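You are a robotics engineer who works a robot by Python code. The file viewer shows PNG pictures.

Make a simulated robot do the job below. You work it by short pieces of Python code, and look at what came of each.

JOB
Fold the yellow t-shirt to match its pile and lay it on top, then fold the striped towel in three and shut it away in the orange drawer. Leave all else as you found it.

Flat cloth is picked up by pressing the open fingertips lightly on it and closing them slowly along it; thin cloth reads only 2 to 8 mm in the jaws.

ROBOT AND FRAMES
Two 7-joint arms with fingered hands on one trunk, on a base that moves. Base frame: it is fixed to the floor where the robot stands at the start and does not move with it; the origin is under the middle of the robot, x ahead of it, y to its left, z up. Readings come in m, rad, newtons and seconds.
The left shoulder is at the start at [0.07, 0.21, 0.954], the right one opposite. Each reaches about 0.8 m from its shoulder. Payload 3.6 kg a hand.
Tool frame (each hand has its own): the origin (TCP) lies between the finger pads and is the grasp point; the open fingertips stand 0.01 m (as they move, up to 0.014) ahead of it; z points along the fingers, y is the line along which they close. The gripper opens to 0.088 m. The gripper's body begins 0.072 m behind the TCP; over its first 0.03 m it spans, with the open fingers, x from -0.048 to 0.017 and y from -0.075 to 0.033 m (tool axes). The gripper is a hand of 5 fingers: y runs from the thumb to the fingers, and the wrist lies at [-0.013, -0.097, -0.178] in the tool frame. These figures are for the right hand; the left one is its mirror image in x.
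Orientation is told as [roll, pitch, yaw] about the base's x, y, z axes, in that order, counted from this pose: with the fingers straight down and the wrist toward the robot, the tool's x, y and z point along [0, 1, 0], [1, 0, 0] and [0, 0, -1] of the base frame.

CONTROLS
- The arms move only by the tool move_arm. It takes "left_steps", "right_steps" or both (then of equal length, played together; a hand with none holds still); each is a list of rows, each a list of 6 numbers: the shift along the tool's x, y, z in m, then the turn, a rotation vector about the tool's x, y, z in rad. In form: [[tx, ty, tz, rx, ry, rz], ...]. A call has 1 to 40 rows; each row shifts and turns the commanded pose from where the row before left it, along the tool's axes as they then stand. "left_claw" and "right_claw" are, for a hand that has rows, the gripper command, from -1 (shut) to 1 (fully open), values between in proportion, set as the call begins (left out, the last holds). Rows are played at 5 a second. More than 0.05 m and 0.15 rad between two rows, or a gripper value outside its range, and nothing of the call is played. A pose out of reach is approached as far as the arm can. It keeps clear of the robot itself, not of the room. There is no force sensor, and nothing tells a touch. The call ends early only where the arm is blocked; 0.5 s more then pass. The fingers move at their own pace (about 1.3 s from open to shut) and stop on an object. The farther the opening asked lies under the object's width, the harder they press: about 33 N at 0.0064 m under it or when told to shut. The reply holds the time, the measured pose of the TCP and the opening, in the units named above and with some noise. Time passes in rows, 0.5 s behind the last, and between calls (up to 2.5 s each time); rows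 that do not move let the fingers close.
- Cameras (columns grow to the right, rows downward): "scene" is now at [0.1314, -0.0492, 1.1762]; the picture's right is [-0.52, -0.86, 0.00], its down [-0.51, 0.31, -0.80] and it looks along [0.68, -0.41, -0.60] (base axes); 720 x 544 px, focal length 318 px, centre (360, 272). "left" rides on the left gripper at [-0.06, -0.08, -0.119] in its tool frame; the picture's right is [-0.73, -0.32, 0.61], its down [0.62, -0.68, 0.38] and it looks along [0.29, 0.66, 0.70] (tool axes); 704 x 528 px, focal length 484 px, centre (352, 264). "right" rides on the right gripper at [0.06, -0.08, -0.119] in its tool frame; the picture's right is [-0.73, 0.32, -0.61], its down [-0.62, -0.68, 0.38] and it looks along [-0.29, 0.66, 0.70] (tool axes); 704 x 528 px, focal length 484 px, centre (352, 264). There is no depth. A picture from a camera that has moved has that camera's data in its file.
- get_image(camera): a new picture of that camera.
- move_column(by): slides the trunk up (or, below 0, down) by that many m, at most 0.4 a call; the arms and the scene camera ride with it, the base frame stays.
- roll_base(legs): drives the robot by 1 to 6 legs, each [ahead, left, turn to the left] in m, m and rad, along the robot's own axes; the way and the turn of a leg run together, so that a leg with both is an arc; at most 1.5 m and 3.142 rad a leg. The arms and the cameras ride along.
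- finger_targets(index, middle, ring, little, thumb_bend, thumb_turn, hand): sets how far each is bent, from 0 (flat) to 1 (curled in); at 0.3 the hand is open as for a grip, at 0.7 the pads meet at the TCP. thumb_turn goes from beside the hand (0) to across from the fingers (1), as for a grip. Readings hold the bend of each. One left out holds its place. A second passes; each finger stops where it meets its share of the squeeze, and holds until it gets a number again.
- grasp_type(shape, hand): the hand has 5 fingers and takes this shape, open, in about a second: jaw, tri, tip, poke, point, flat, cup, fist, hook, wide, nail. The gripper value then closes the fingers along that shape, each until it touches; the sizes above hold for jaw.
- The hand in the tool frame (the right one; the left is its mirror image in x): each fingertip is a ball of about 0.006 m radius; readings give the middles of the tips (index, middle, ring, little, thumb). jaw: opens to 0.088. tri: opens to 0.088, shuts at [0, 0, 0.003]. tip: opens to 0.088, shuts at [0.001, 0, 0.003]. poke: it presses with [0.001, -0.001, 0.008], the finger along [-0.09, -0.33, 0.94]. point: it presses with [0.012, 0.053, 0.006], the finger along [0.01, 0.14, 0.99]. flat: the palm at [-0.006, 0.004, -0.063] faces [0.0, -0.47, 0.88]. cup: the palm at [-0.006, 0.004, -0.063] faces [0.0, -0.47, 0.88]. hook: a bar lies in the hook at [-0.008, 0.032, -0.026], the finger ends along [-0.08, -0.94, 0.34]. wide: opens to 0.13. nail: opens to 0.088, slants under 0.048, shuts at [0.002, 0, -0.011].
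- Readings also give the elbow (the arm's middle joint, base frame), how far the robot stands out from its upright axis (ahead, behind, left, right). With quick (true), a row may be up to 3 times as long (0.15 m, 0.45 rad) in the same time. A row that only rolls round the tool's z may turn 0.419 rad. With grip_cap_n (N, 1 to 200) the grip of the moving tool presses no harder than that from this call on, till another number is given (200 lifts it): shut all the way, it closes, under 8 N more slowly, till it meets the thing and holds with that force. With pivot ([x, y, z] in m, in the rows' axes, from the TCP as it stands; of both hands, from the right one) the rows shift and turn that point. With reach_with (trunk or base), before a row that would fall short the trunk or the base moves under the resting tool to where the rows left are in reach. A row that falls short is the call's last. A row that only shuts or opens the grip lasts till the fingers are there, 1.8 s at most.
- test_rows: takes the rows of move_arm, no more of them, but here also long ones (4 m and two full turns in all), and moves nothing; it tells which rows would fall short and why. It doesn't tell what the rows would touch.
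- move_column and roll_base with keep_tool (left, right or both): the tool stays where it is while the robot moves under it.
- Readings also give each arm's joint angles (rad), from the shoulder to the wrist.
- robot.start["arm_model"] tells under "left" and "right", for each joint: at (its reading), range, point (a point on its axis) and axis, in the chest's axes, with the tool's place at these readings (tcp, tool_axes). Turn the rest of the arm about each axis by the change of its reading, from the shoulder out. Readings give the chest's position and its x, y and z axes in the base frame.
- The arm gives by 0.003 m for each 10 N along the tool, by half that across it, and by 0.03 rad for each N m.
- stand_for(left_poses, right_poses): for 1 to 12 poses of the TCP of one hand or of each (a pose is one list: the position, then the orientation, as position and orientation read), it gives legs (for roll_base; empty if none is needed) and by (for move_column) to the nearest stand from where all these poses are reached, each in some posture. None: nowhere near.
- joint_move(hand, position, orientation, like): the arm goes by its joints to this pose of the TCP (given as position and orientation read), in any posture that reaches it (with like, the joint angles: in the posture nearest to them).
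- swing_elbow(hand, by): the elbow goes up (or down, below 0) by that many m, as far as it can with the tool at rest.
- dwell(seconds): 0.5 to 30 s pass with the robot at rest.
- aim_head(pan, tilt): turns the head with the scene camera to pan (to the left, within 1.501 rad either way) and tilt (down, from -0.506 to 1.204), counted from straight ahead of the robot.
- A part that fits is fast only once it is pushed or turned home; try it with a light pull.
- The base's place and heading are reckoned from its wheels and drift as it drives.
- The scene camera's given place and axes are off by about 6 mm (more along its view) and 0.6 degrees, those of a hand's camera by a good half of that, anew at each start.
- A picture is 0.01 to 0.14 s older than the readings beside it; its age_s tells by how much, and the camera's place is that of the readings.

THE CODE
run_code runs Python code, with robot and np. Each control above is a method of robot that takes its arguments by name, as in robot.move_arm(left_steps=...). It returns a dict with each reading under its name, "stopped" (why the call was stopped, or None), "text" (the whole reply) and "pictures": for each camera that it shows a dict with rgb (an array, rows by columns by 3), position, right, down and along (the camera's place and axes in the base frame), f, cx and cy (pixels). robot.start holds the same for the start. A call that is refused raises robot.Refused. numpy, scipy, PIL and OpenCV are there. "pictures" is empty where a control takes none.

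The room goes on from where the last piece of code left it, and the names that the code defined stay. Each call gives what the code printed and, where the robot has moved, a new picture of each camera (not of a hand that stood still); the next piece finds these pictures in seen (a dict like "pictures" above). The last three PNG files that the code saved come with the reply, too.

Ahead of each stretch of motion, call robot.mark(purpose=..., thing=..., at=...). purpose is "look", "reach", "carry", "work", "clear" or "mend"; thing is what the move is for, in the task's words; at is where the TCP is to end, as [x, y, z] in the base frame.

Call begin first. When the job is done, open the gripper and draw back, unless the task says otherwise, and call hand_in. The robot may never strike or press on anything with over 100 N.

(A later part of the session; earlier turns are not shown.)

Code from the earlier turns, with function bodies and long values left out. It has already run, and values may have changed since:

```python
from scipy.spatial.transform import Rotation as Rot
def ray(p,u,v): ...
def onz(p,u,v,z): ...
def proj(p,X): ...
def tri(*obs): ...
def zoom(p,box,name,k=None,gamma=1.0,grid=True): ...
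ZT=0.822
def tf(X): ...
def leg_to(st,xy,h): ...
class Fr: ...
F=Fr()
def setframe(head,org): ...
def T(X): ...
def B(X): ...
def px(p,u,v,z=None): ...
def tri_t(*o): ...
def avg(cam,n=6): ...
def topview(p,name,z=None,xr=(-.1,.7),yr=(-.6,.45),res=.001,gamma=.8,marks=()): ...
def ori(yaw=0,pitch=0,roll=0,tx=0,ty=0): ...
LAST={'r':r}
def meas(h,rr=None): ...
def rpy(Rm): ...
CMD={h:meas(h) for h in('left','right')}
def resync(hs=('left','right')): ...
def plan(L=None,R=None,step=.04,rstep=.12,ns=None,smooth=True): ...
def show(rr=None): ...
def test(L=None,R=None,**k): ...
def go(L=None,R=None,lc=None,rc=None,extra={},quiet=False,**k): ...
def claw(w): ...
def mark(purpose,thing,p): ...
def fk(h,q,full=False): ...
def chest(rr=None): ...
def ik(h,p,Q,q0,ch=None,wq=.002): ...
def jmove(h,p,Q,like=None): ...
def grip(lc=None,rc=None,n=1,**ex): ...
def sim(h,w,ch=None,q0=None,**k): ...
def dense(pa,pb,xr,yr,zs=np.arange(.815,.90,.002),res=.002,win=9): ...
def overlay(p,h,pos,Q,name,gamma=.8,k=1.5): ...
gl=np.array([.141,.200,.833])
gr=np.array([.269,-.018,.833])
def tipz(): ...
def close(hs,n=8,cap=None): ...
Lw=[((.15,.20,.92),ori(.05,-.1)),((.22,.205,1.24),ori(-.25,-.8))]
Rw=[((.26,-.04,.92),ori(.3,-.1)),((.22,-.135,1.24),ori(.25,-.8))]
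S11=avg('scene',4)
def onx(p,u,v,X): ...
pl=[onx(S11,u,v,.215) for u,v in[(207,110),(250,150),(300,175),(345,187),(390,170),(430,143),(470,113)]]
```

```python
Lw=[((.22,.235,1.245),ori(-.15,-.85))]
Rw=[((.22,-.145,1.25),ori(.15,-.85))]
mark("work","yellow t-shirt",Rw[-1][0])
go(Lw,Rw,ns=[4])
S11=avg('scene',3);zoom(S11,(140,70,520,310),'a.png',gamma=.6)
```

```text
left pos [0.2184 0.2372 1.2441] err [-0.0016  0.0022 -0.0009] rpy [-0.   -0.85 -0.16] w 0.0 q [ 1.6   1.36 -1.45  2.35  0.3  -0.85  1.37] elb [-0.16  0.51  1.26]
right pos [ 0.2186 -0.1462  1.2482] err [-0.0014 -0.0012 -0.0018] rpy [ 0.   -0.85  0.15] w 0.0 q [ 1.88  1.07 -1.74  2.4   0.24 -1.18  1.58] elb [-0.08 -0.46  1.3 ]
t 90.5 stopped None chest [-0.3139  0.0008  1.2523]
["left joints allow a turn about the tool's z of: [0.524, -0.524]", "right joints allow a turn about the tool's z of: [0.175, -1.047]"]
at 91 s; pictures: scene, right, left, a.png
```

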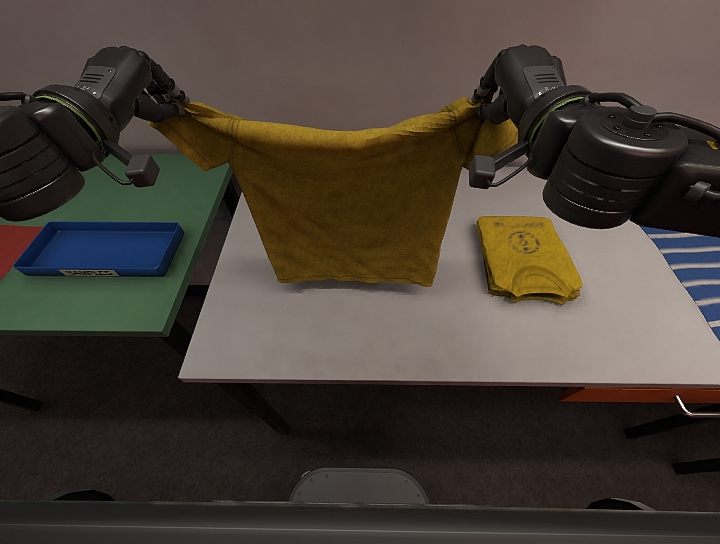

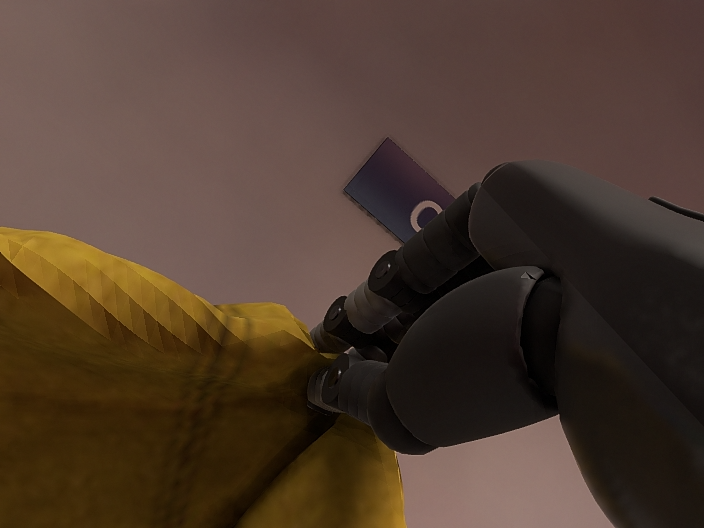

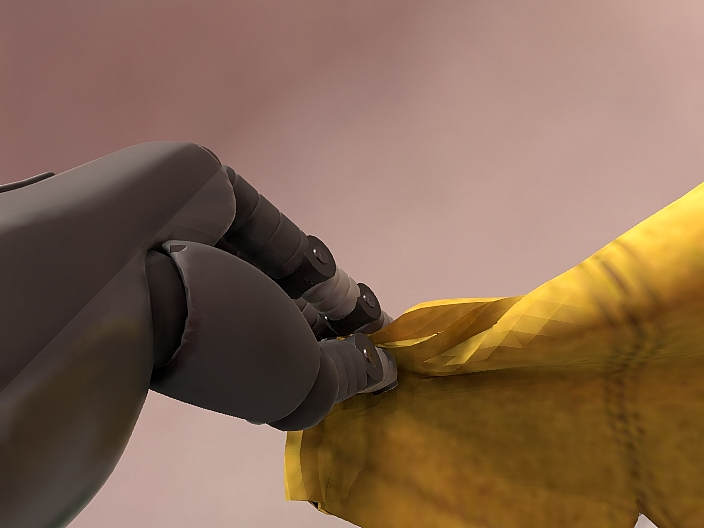

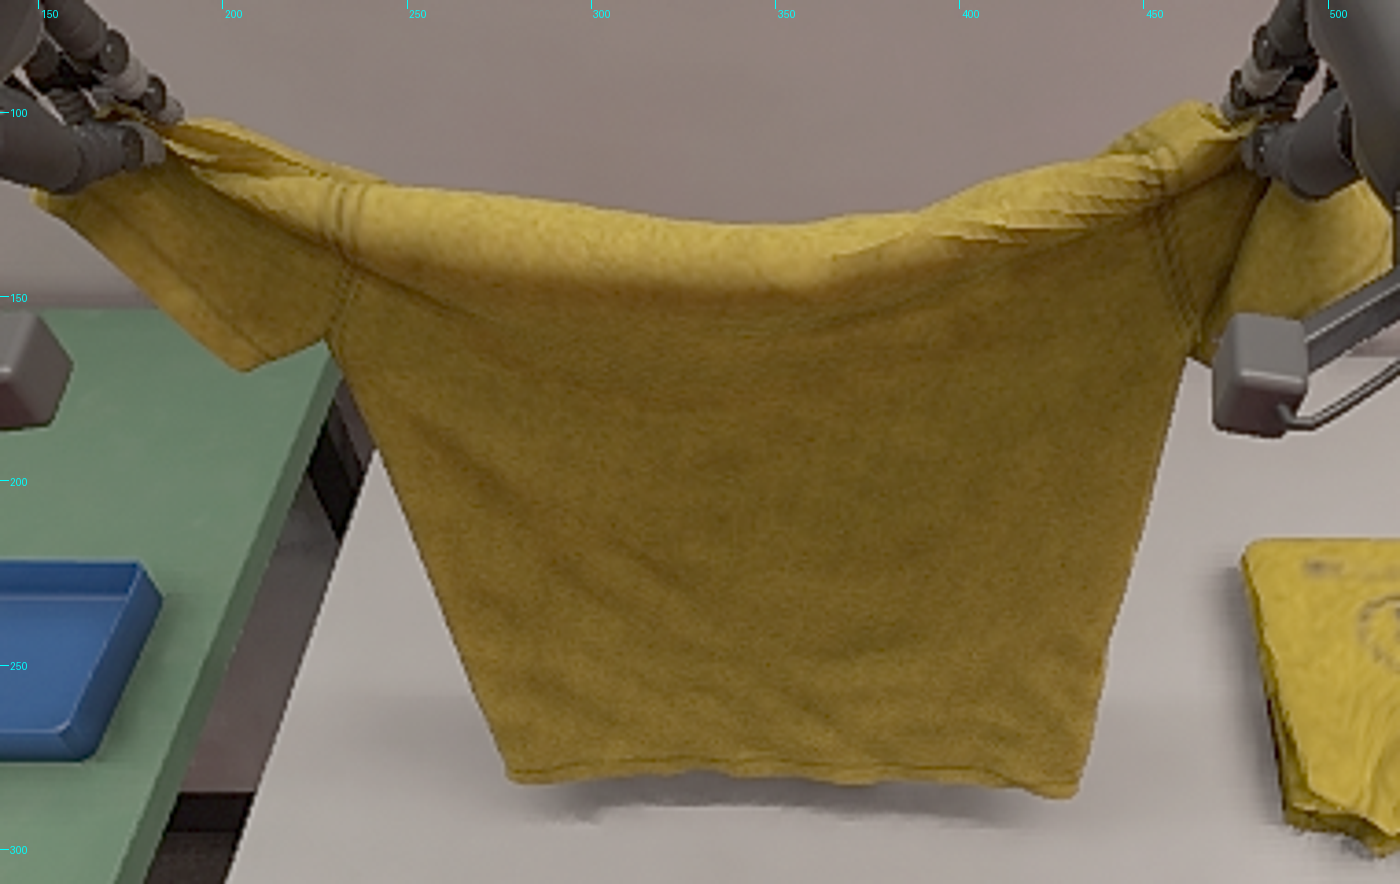

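```python
yl,yr_=.255,-.123
def both(pts):
    return [((x,yl,z),ori(-yw,pt)) for x,z,pt,yw in pts],[((x,yr_,z+.003),ori(yw,pt)) for x,z,pt,yw in pts]
A1=[(.235,1.205,-.85,.15),(.30,1.15,-.8,.15),(.40,1.07,-.7,.15)]
A2=[(.50,.965,-.65,.15),(.565,.895,-.65,.15),(.55,.865,-.6,.15),(.515,.84,-.5,.15)]
test(*both(A1),step=.02)
c,C=chest()
for dx,dz in[(.11,0),(.11,-.05),(.13,-.05)]:
  for h,w in zip(('left','right'),both(A1[-1:]+A2)):
    print(dx,dz,h,[(round(ik(h,np.array(p),Q,LAST['r'][h+'_joint angles'],(c+[dx,0,dz],C))[0][3],2),round(ik(h,np.array(p),Q,LAST['r'][h+'_joint angles'],(c+[dx,0,dz],C))[1],3)) for p,Q in w])
```

```text
15 rows: every row is in reach
left fingertips at the last pose, as now bent (base frame): [[1.694, 0.149, 1.069], [1.707, 0.159, 1.068], [1.716, 0.169, 1.068], [1.724, 0.181, 1.077], [1.695, 0.16, 1.064]]
right fingertips at the last pose, as now bent (base frame): [[1.415, -0.087, 1.072], [1.407, -0.099, 1.071], [1.391, -0.105, 1.071], [1.379, -0.11, 1.08], [1.403, -0.085, 1.066]]
0.11 0 left [(np.float64(1.97), np.float64(0.0)), (np.float64(1.32), np.float64(0.0)), (np.float64(0.54), np.float64(0.005)), (np.float64(0.43), np.float64(0.0)), (np.float64(0.73), np.float64(0.0))]
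0.11 0 right [(np.float64(2.02), np.float64(0.0)), (np.float64(1.38), np.float64(0.0)), (np.float64(0.63), np.float64(0.0)), (np.float64(0.62), np.float64(0.0)), (np.float64(0.84), np.float64(0.0))]
0.11 -0.05 left [(np.float64(2.02), np.float64(0.0)), (np.float64(1.43), np.float64(0.0)), (np.float64(0.78), np.float64(0.0)), (np.float64(0.8), np.float64(0.0)), (np.float64(0.98), np.float64(0.0))]
0.11 -0.05 right [(np.float64(2.07), np.float64(0.0)), (np.float64(1.49), np.float64(0.0)), (np.float64(0.89), np.float64(0.0)), (np.float64(0.9), np.float64(0.0)), (np.float64(1.06), np.float64(0.0))]
0.13 -0.05 left [(np.float64(2.1), np.float64(0.0)), (np.float64(1.53), np.float64(0.0)), (np.float64(0.97), np.float64(0.0)), (np.float64(0.97), np.float64(0.0)), (np.float64(1.12), np.float64(0.0))]
0.13 -0.05 right [(np.float64(2.15), np.float64(0.0)), (np.float64(1.59), np.float64(0.0)), (np.float64(1.05), np.float64(0.0)), (np.float64(1.05), np.float64(0.0)), (np.float64(1.19), np.float64(0.0))]
at 91 s; pictures: scene
```

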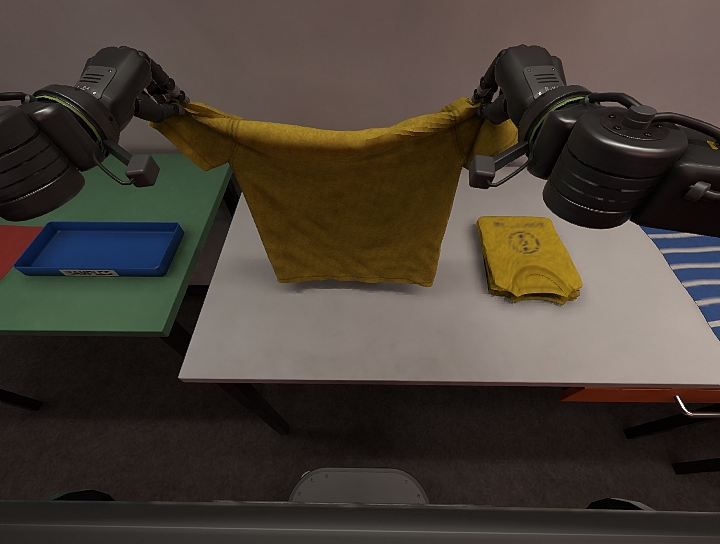

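```python
mark("work","yellow t-shirt",(.515,yr_,.84))
ok=go(*both(A1),step=.02,quiet=True)
if ok:
    LAST['r']=robot.roll_base(legs=[[0.125,0.03,0]],keep_tool='both');show()
```

```text
left pos [0.4006 0.2585 1.0691] err [ 0.0006  0.0035 -0.0009] rpy [ 0.   -0.7  -0.15] w 0.0 q [ 1.29  1.13 -1.6   2.06 -0.12 -0.77  1.62] elb [0.02 0.51 1.21]
right pos [ 0.4007 -0.1227  1.0732] err [0.0007 0.0003 0.0002] rpy [ 0.01 -0.7   0.15] w 0.0 q [ 1.52  0.96 -1.88  2.1  -0.12 -1.    1.77] elb [ 0.08 -0.41  1.23]
t 97.7 stopped None chest [-0.1877  0.0333  1.2512]
at 98 s; pictures: scene, right, left
```

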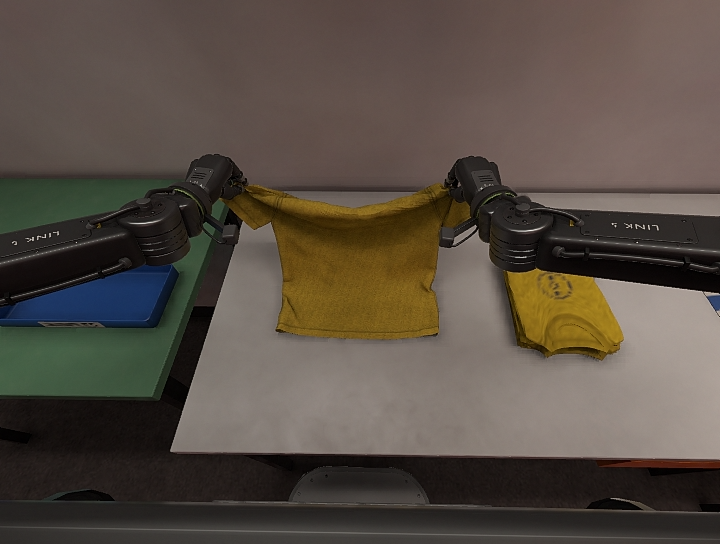

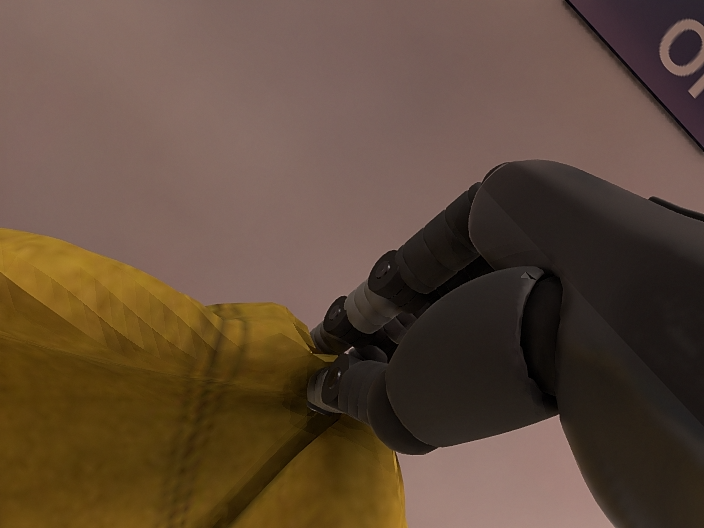

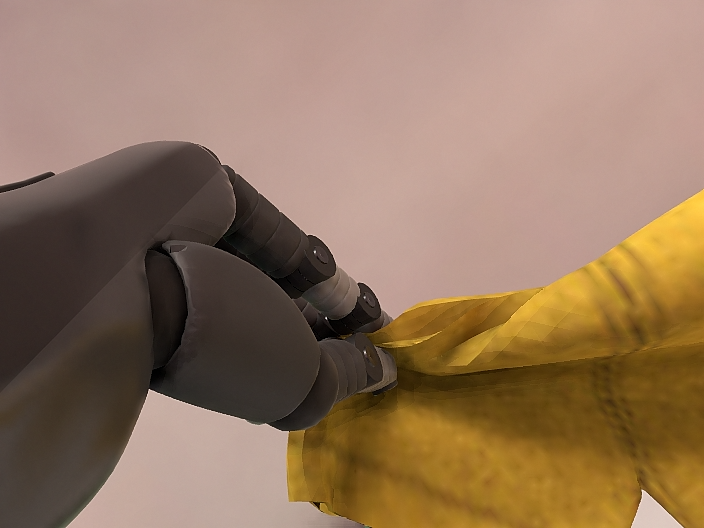

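```python
go(*both(A2[:2]),step=.02)
S12=avg('scene',3);zoom(S12,(200,180,520,360),'a.png',gamma=.6)
```

```text
left pos [0.5663 0.2556 0.8922] err [ 0.0013  0.0006 -0.0028] rpy [-0.01 -0.65 -0.15] w 0.0 q [ 0.93  0.42 -1.15  0.76 -0.92 -0.14  2.03] elb [0.12 0.35 1.09]
right pos [ 0.566  -0.1211  0.8977] err [ 0.001   0.0019 -0.0003] rpy [ 0.01 -0.66  0.14] w 0.0 q [ 1.14  0.4  -1.73  0.86 -0.61 -0.42  2.23] elb [ 0.14 -0.27  1.12]
t 101.5 stopped None chest [-0.1871  0.0325  1.2519]
["left joints allow a turn about the tool's z of: [0.0, -1.396]", "right joints allow a turn about the tool's z of: [1.396, -0.175]"]
at 102 s; pictures: scene, right, left, a.png
```

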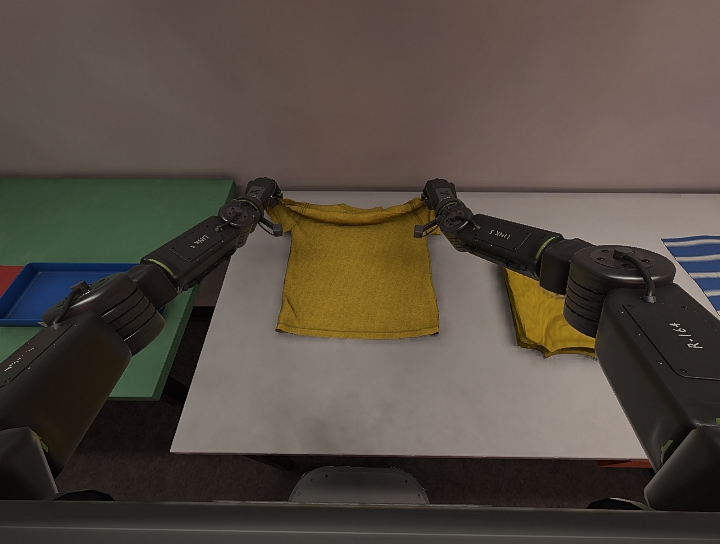

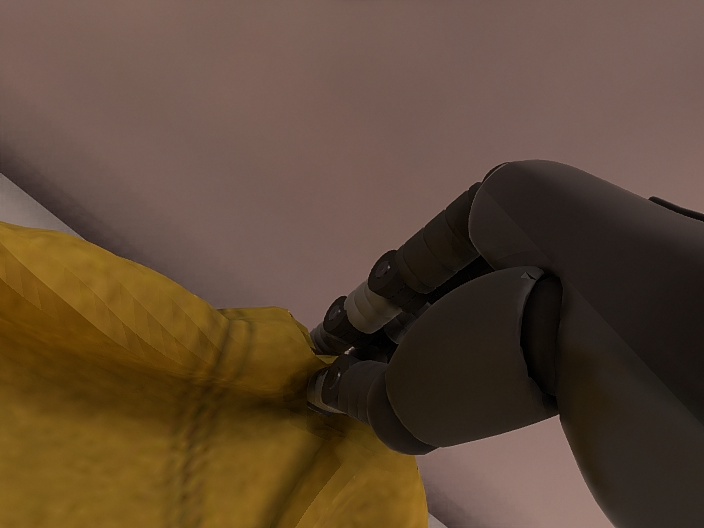

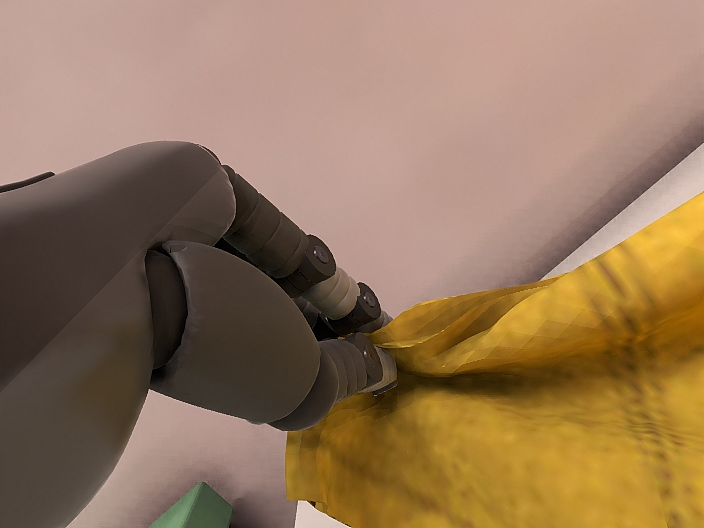

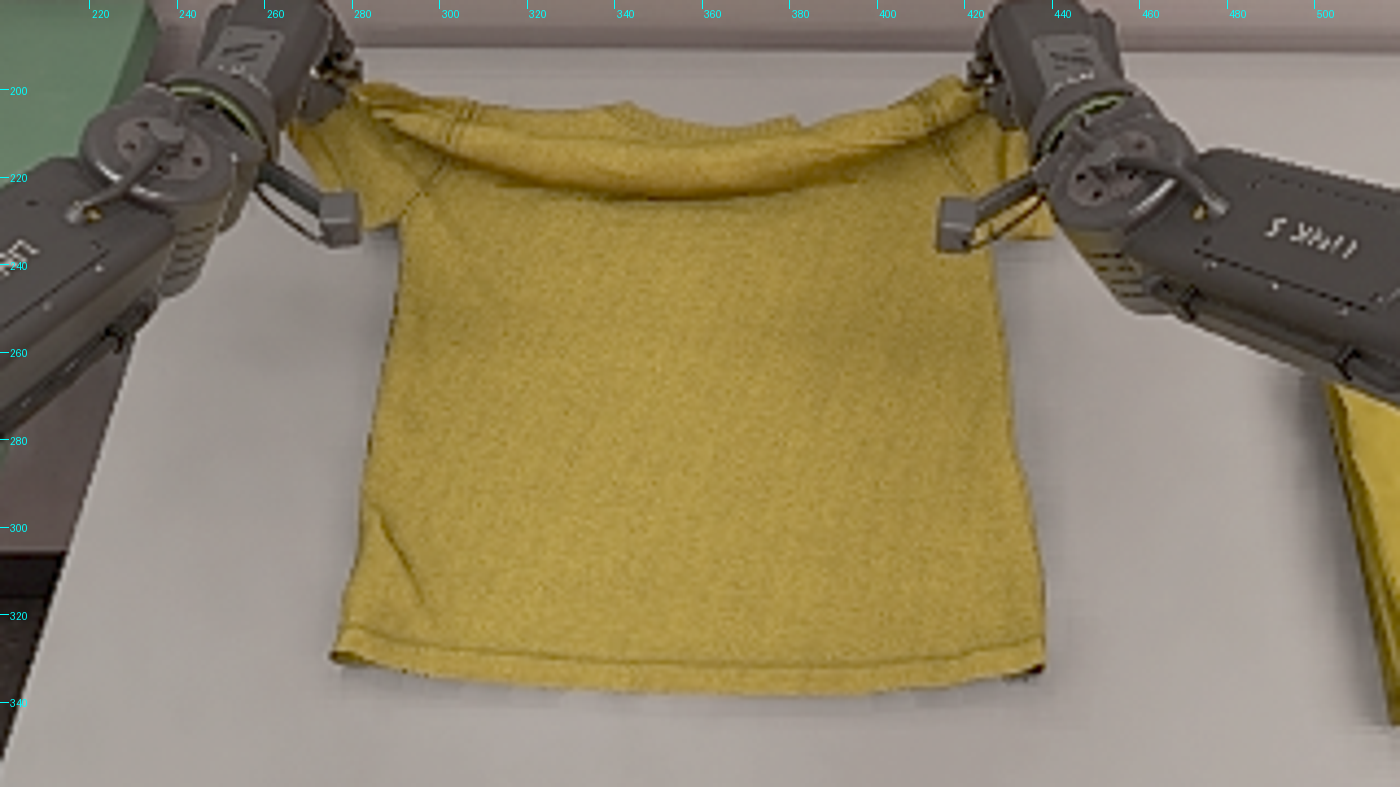

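```python
go(*both([(.555,.865,-.6,.15),(.54,.842,-.5,.15)]),step=.015,quiet=True)
mark("clear","yellow t-shirt",(.5,-.13,.93))
grip(lc=claw(.045),rc=claw(.045),n=4)
S13=robot.get_image(camera='scene')['pictures']['scene']
print(px(S13,275,330,ZT+.006),px(S13,438,333,ZT+.006))
Lw=[((.535,.26,.91),ori(-.15,-.4)),((.36,.27,.96),ori(-.4,-.1)),((.22,.24,.93),ori(-.6))]
Rw=[((.535,-.13,.91),ori(.15,-.4)),((.36,-.16,.96),ori(.4,-.1)),((.22,-.16,.93),ori(.6))]
test(Lw,Rw)
mark("reach","yellow t-shirt",Rw[-1][0])
go(Lw,Rw,step=[.025,.045,.045])
P13={c:avg(c,3) for c in('scene','left','right')}
topview(P13['scene'],'a.png',z=ZT+.008,xr=(.05,.7),yr=(-.35,.4),res=.0006,gamma=.65)
```

```text
left pos [0.5396 0.2571 0.8448] err [-0.0004  0.0021  0.0028] rpy [-0.   -0.5  -0.15] w 0.0457 q [ 1.    0.43 -1.48  0.72 -0.59 -0.16  1.99] elb [0.12 0.35 1.09]
right pos [ 0.5408 -0.1196  0.848 ] err [0.0008 0.0034 0.003 ] rpy [ 0.   -0.5   0.15] w 0.0453 q [ 1.14  0.36 -1.85  0.81 -0.4  -0.37  2.13] elb [ 0.15 -0.26  1.12]
t 106.3 stopped None chest [-0.1886  0.0323  1.2509]
["left joints allow a turn about the tool's z of: [0.349, -1.222]", "right joints allow a turn about the tool's z of: [1.222, -0.175]"]
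[0.2257 0.2186 0.828 ] [ 0.2239 -0.1254  0.828 ]
11 rows: every row is in reach
left fingertips at the last pose, as now bent (base frame): [[1.569, 0.257, 0.926], [1.583, 0.258, 0.926], [1.597, 0.259, 0.93], [1.61, 0.26, 0.94], [1.569, 0.314, 0.926]]
right fingertips at the last pose, as now bent (base frame): [[1.294, 0.024, 0.926], [1.291, 0.009, 0.926], [1.287, -0.003, 0.929], [1.286, -0.017, 0.939], [1.238, 0.034, 0.927]]
left pos [0.22   0.2418 0.9303] err [-0.      0.0018  0.0003] rpy [ 0.   -0.   -0.61] w 0.0463 q [ 1.66  1.21 -2.22  2.25  0.67 -0.6   0.86] elb [0.01 0.52 1.24]
right pos [ 0.2214 -0.1591  0.9294] err [ 0.0014  0.0009 -0.0006] rpy [ 0.01 -0.01  0.6 ] w 0.0453 q [ 1.58  1.21 -2.15  2.27  0.62 -0.65  0.93] elb [ 0.02 -0.46  1.24]
t 110.0 stopped None chest [-0.1891  0.032   1.2511]
["left joints allow a turn about the tool's z of: [0.349, -0.873]", "right joints allow a turn about the tool's z of: [0.873, -0.349]"]
at 110 s; pictures: scene, right, left, a.png
```

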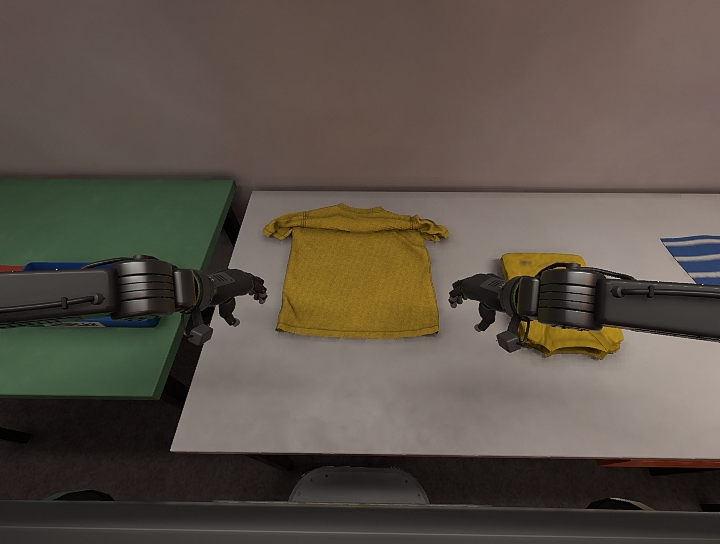

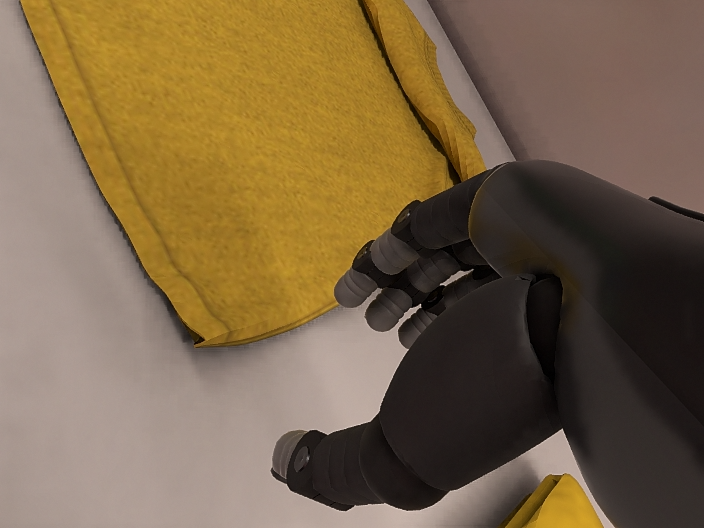

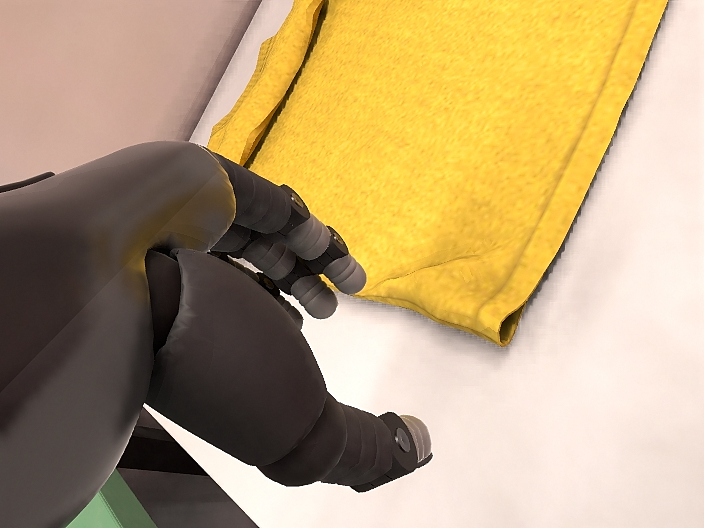

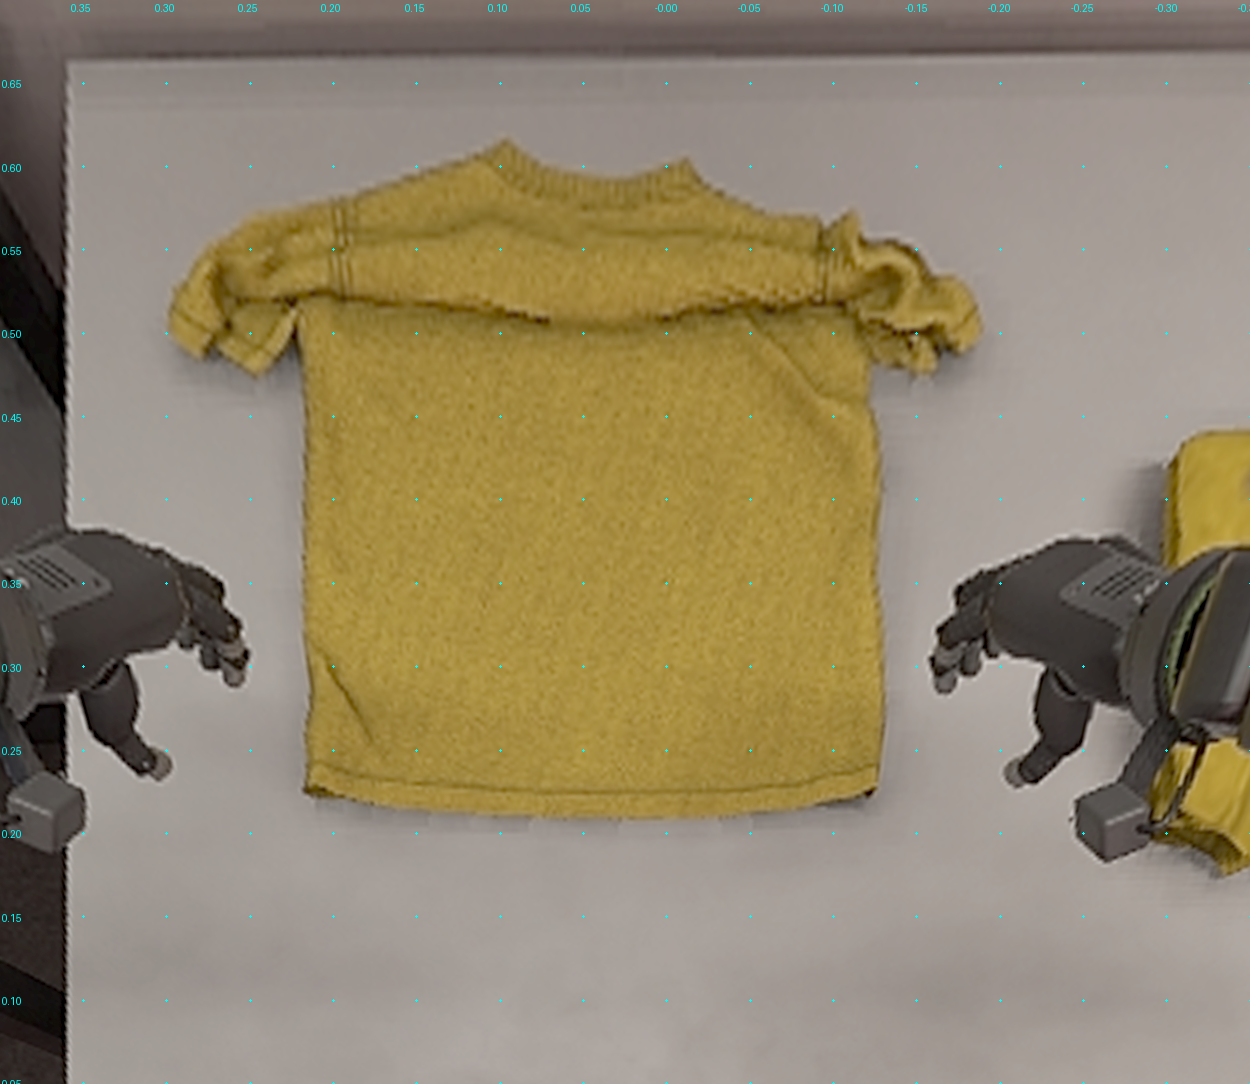

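```python
S13,L13,R13=P13['scene'],P13['left'],P13['right']
print('L corner',tri_t((S13,275.5,330),(L13,505,345)),px(L13,505,345,ZT+.003),px(L13,450,324,ZT+.005))
print('R corner',tri_t((S13,438,333),(R13,195,347)),px(R13,195,347,ZT+.005),px(R13,250,342,ZT+.005))
print('edge',px(S13,171,451),px(S13,700,458),px(S13,250,190.5))
gl=np.array([.248,.197,.831]);gr=np.array([.248,-.112,.831])
Ql,Qr=ori(-1.4),ori(1.4)
test([(gl+[0,0,.04],Ql),gl],[(gr+[0,0,.04],Qr),gr])
c,C=chest()
for dx,dz in[(-.11,0),(-.13,0)]:
  ch=(c+[dx,0,dz],C)
  for nm,p,Q in[('pull',(.0,-.1,.845),Qr),('arc',(.0,-.06,.9),Qr),('ear',(.0,-.02,.85),ori(1.4,ty=0,tx=0)),('ear t',(.0,-.02,.85),ori(1.4,.4)),('slv',(.3,-.2,.83),ori(1.2)),('slv2',(.3,.09,.85),ori(1.2)),('sh',(.37,-.04,.83),ori(0)),('sh2',(-.02,-.04,.87),ori(0)),('sh3',(-.02,-.04,.87),ori(0.4))]:
    x,e=ik('right',np.array(p),Q,LAST['r']['right_joint angles'],ch);print(dx,nm,x.round(2),round(e,3))
```

```text
L corner (array([0.2225, 0.2149, 0.8365]), [array([ 0. , -0.5]), array([2.1, 0.8])]) [0.2292 0.2136 0.825 ] [0.2607 0.2132 0.827 ]
R corner (array([ 0.2265, -0.1261,  0.8245]), [array([ 0. , -0.6]), array([-2.5,  1. ])]) [ 0.2267 -0.1264  0.827 ] [ 0.2551 -0.1339  0.827 ]
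edge [-0.0002  0.3607  0.822 ] [ 0.0027 -0.5431  0.822 ] [0.6726 0.3695 0.822 ]
8 rows: every row is in reach
left fingertips at the last pose, as now bent (base frame): [[1.534, 0.218, 0.827], [1.545, 0.209, 0.827], [1.556, 0.2, 0.831], [1.565, 0.191, 0.841], [1.576, 0.26, 0.827]]
right fingertips at the last pose, as now bent (base frame): [[1.343, 0.055, 0.828], [1.351, 0.042, 0.828], [1.358, 0.031, 0.831], [1.366, 0.021, 0.841], [1.295, 0.021, 0.827]]
-0.11 pull [ 1.56  0.92 -2.51  2.21  0.44 -0.25  0.56] 0.0
-0.11 arc [ 1.66  0.87 -2.42  2.35  0.61 -0.39  0.55] 0.0
-0.11 ear [ 1.39  0.73 -2.27  2.2   0.46 -0.46  0.66] 0.0
-0.11 ear t [ 1.49  0.44 -2.24  2.14  0.93 -0.83  0.56] 0.0
-0.11 slv [ 1.45  0.46 -2.55  0.8   0.16  0.73  1.33] 0.0
-0.11 slv2 [ 1.11  0.07 -1.43  0.74  1.6  -0.76 -0.72] 0.0
-0.11 sh [ 1.25  0.17 -1.89  0.83  0.9  -0.68  1.16] 0.0
-0.11 sh2 [ 1.66  0.09 -2.55  2.41  0.5  -1.39  2.68] 0.021
-0.11 sh3 [ 0.68  0.83 -1.7   2.46 -0.04 -1.39  1.35] 0.001
-0.13 pull [ 1.61  0.86 -2.54  2.15  0.47 -0.19  0.59] 0.0
-0.13 arc [ 1.73  0.81 -2.47  2.29  0.65 -0.32  0.57] 0.0
-0.13 ear [ 1.45  0.7  -2.29  2.15  0.52 -0.4   0.65] 0.0
-0.13 ear t [ 1.51  0.44 -2.23  2.08  1.   -0.79  0.48] 0.0
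-0.13 slv [ 1.37  0.37 -2.55  0.56  0.18  0.86  1.36] 0.0
-0.13 slv2 [ 1.11 -0.06 -1.31  0.46  1.63 -0.82 -0.93] 0.001
-0.13 sh [ 1.21  0.08 -1.85  0.6   1.03 -0.63  0.97] 0.0
-0.13 sh2 [ 1.65  0.14 -2.55  2.38  0.46 -1.39  2.64] 0.014
-0.13 sh3 [ 1.06  0.76 -2.02  2.43  0.04 -1.36  1.59] 0.0
at 110 s; pictures: scene
```

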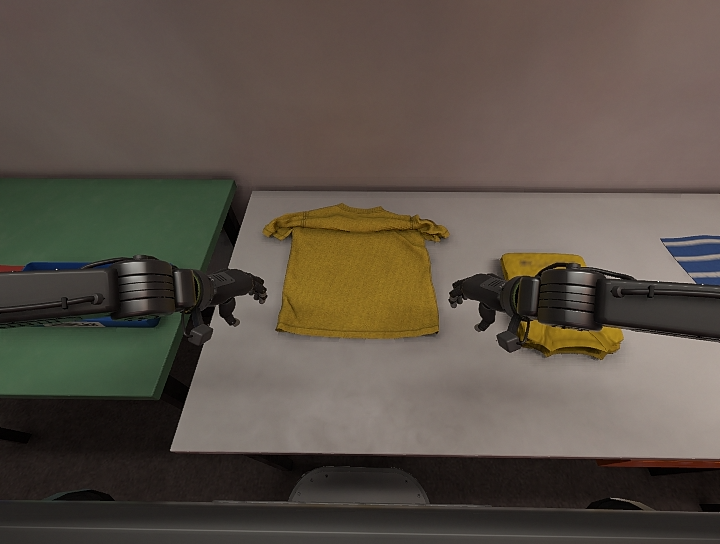

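```python
gl=np.array([.248,.198,.831]);gr=np.array([.248,-.117,.831])
mark("reach","yellow t-shirt",gr)
go([(gl+[0,0,.035],Ql),gl],[(gr+[0,0,.035],Qr),gr],step=[.03,.015],quiet=True);tipz()
go([gl+[0,-.008,-.001],None],[gr+[0,.008,-.001],None],lc=-1,rc=-1,ns=[4,3]);tipz()
```

```text
left tip bottoms [0.8213 0.8209 0.8245 0.8348 0.8216] bend [0.5, 0.5, 0.49, 0.49, 0.48, 1.0]
right tip bottoms [0.8214 0.8214 0.8248 0.8347 0.8214] bend [0.5, 0.5, 0.49, 0.49, 0.49, 1.0]
left pos [0.2485 0.1934 0.8325] err [0.0005 0.0034 0.0025] rpy [ 0.   -0.   -1.41] w 0.0009 q [ 1.28  0.87 -1.99  1.68  1.92 -0.47 -0.99] elb [0.08 0.46 1.18]
right pos [ 0.2488 -0.1054  0.8307] err [0.0008 0.0036 0.0007] rpy [-0.   -0.01  1.4 ] w 0.0001 q [ 1.3   0.86 -2.02  1.7   1.88 -0.42 -0.9 ] elb [ 0.09 -0.39  1.18]
t 114.6 stopped None chest [-0.1898  0.0317  1.2542]
["left joints allow a turn about the tool's z of: [2.618, -0.175]", "right joints allow a turn about the tool's z of: [0.0, -2.793]"]
left tip bottoms [0.8232 0.8223 0.8265 0.8365 0.824 ] bend [0.67, 0.69, 0.71, 0.7, 0.69, 1.0]
right tip bottoms [0.8207 0.8206 0.8246 0.8348 0.8206] bend [0.66, 0.7, 0.72, 0.71, 0.7, 1.0]
at 115 s; pictures: scene, right, left
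```

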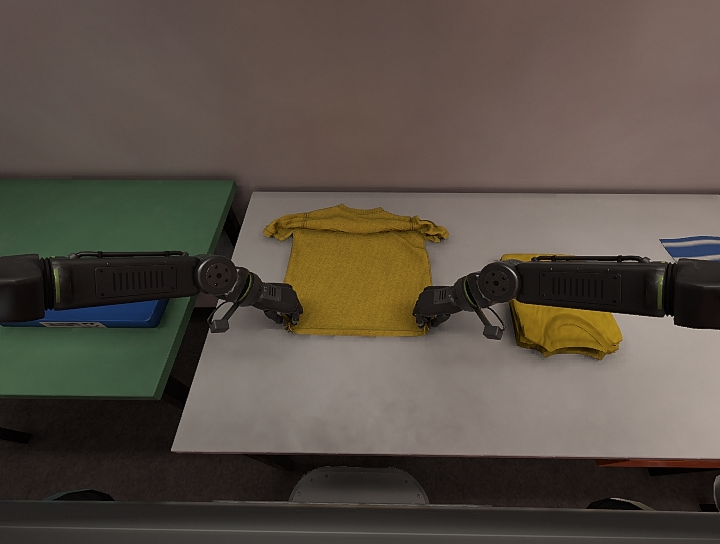

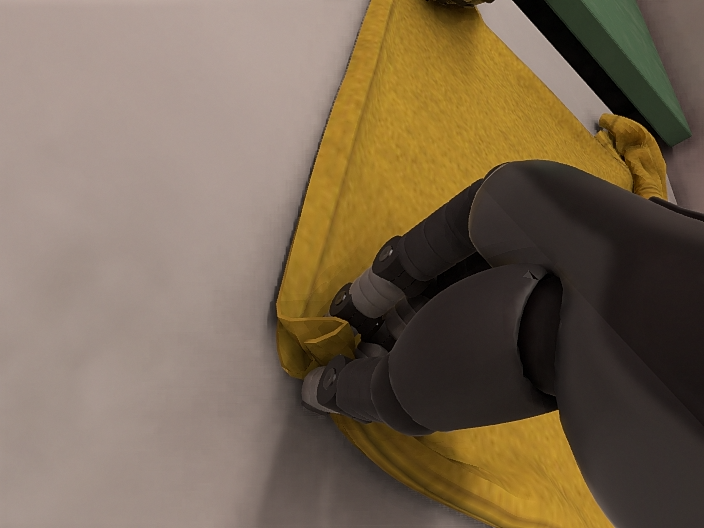

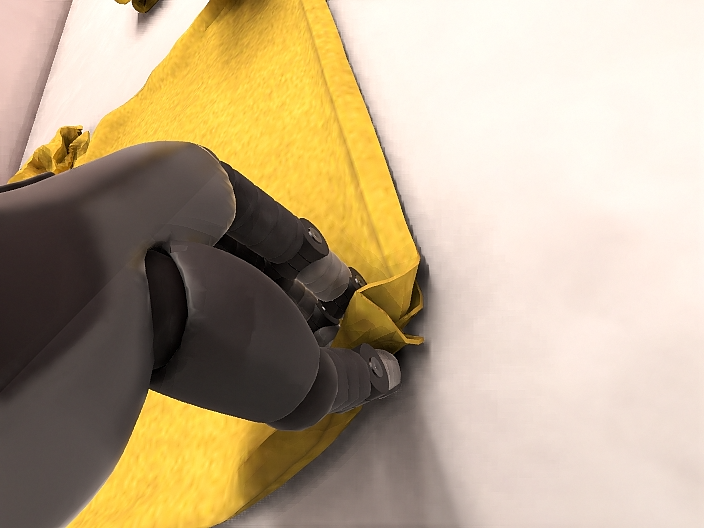

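```python
pl=np.array([.248,.190,.843]);pr=np.array([.248,-.109,.843])
Lw=[pl,pl+[-.12,0,0]];Rw=[pr,pr+[-.12,0,0]]
test(Lw,Rw,step=.02)
mark("work","yellow t-shirt",pr+[-.245,0,0])
ok=go(Lw,Rw,step=[.012,.02],quiet=True)
def roll(legs,**k):
    st0=LAST['r']['robot x, y, heading']
    LAST['r']=robot.roll_base(legs=legs,**k)
    if 'keep_tool' not in k:
        st1=LAST['r']['robot x, y, heading'];Rz=Rot.from_euler('z',st1[2]-st0[2]).as_matrix()
        for h in CMD:
            p,Q=CMD[h];pb=Rz@(B(p)-[st0[0],st0[1],0])+[st1[0],st1[1],0];CMD[h]=(T(pb),Rz@Q)
    show()
if ok: roll([[-.125,0,0]])
S14=avg('scene',3)
topview(S14,'a.png',z=ZT+.008,xr=(-.1,.55),yr=(-.35,.4),res=.0006,gamma=.65)
```

```text
7 rows: every row is in reach
left fingertips at the last pose, as now bent (base frame): [[1.464, 0.321, 0.84], [1.48, 0.314, 0.84], [1.493, 0.309, 0.844], [1.501, 0.301, 0.855], [1.476, 0.327, 0.841]]
right fingertips at the last pose, as now bent (base frame): [[1.25, 0.139, 0.839], [1.253, 0.123, 0.84], [1.257, 0.11, 0.844], [1.264, 0.099, 0.854], [1.244, 0.13, 0.841]]
left pos [0.0021 0.1929 0.8451] err [-0.0027  0.0082  0.0021] rpy [ 0.    0.   -1.41] w 0.0 q [ 1.3   1.09 -2.13  2.13  1.22 -0.37 -0.37] elb [-0.1   0.51  1.19]
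right pos [ 0.0018 -0.1073  0.8448] err [-0.0027  0.007   0.0018] rpy [-0.  -0.   1.4] w 0.0001 q [ 1.26  1.08 -2.09  2.15  1.05 -0.39 -0.18] elb [-0.09 -0.43  1.19]
t 119.9 stopped None chest [-0.317   0.0318  1.253 ]
at 120 s; pictures: scene, right, left, a.png
```

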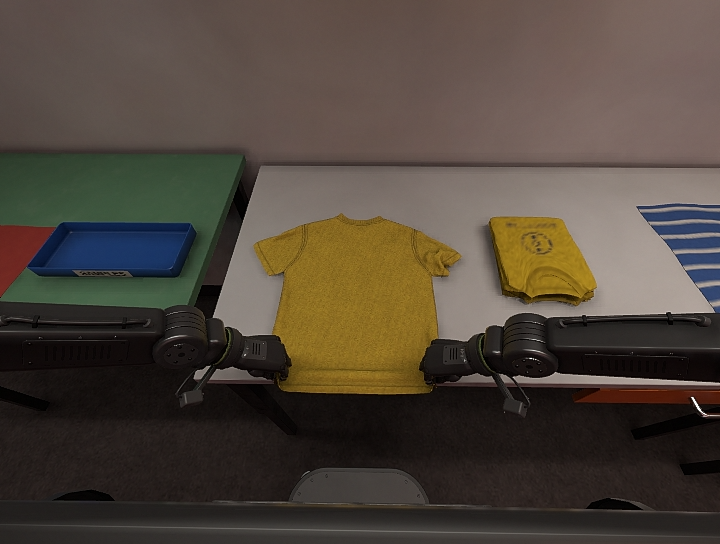

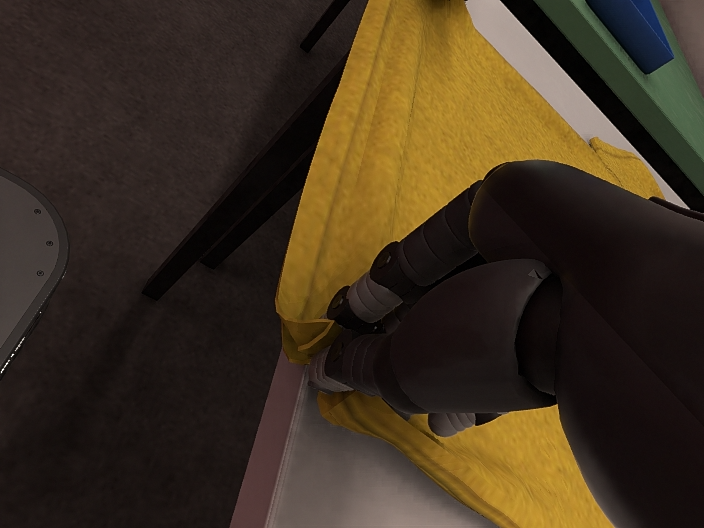

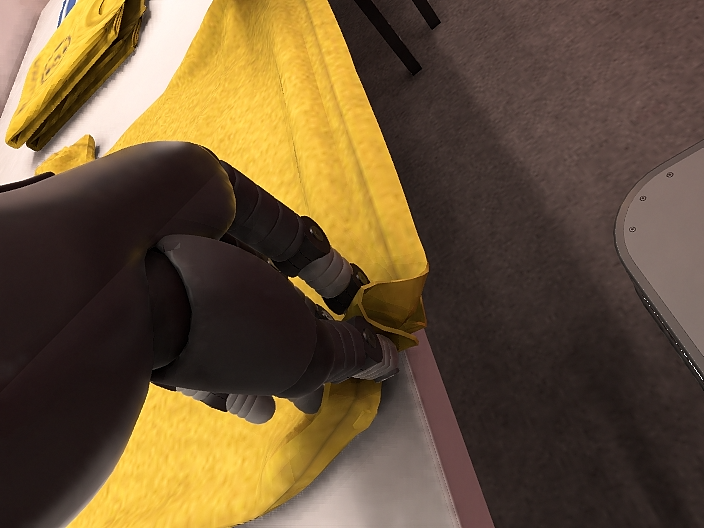

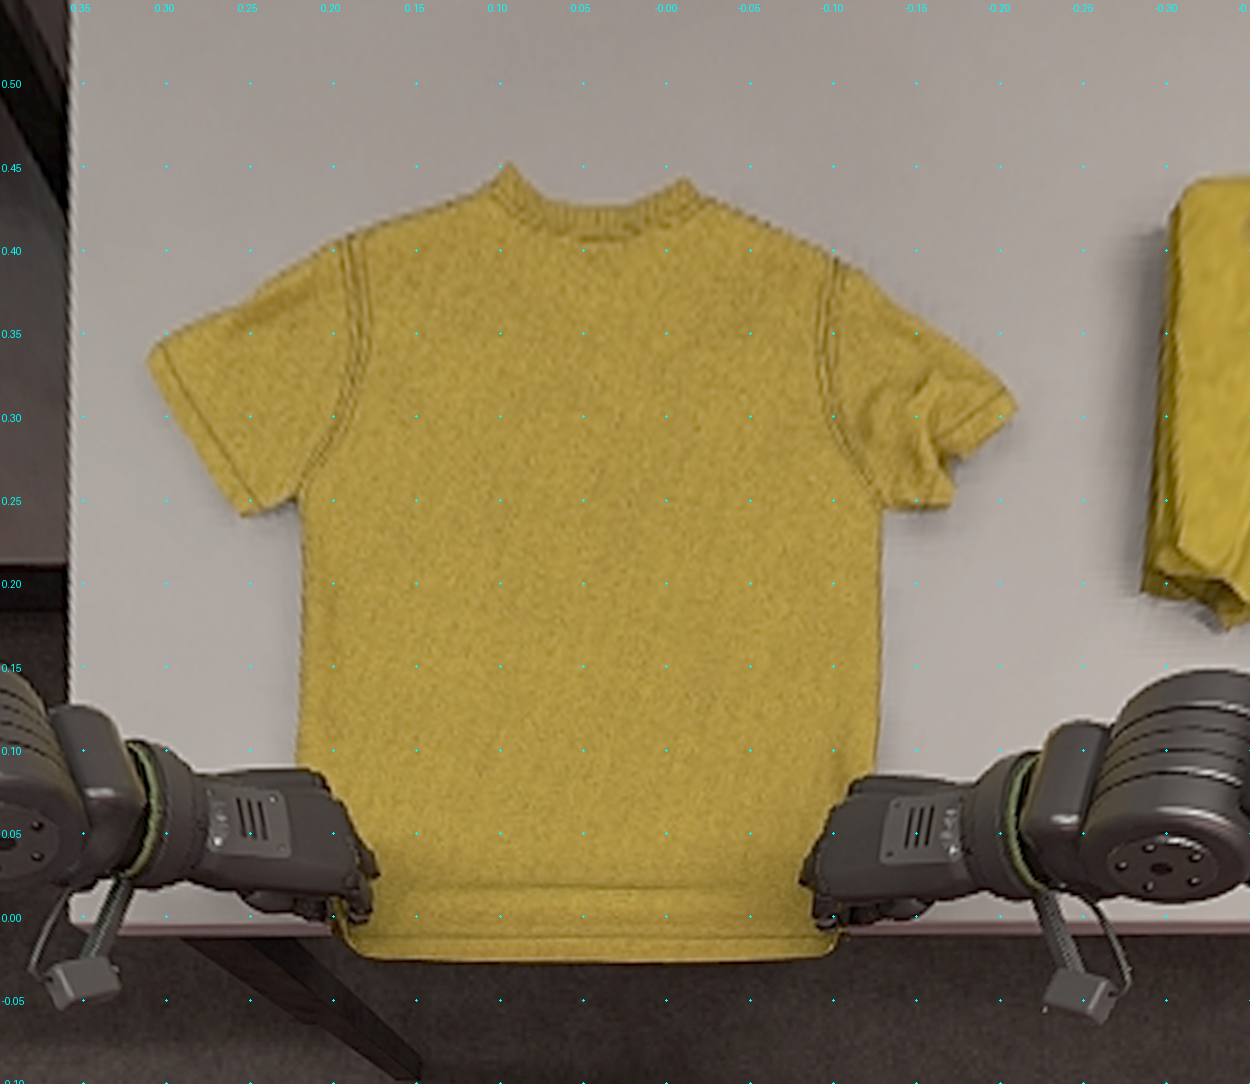

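```python
resync();print(CMD['left'][0],CMD['right'][0])
cY=.043
def sym(pts,yaw=1.4): return [((x,cY+d,z),ori(-yaw)) for x,d,z in pts],[((x,cY-d,z),ori(yaw)) for x,d,z in pts]
E=[(.004,.135,.872),(.012,.10,.888),(.02,.068,.875),(.022,.058,.855)]
test(*sym(E),step=.015)
mark("work","yellow t-shirt",(.022,cY-.058,.855))
go(*sym(E),step=.015)
S15=avg('scene',3)
topview(S15,'a.png',z=ZT+.012,xr=(-.1,.55),yr=(-.35,.4),res=.0006,gamma=.65)
```

```text
[0.0021 0.1929 0.8451] [ 0.0018 -0.1073  0.8448]
11 rows: every row is in reach
left fingertips at the last pose, as now bent (base frame): [[1.325, 0.341, 0.85], [1.341, 0.335, 0.85], [1.354, 0.33, 0.854], [1.362, 0.322, 0.865], [1.336, 0.348, 0.851]]
right fingertips at the last pose, as now bent (base frame): [[1.252, 0.279, 0.85], [1.254, 0.263, 0.851], [1.259, 0.249, 0.855], [1.266, 0.238, 0.865], [1.245, 0.269, 0.852]]
left pos [0.0238 0.1024 0.8546] err [ 0.0018  0.0014 -0.0004] rpy [-0.   0.  -1.4] w 0.0 q [ 1.19  0.83 -1.94  2.1   0.95 -0.54  0.05] elb [-0.05  0.45  1.16]
right pos [ 0.0219 -0.0152  0.8556] err [-0.0001 -0.0002  0.0006] rpy [-0.  -0.   1.4] w 0.0001 q [ 1.16  0.8  -1.91  2.1   0.87 -0.56  0.14] elb [-0.03 -0.38  1.15]
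t 123.0 stopped None chest [-0.3138  0.0317  1.2523]
["left joints allow a turn about the tool's z of: [0.175, -1.047]", "right joints allow a turn about the tool's z of: [1.047, -0.175]"]
at 123 s; pictures: scene, right, left, a.png
```

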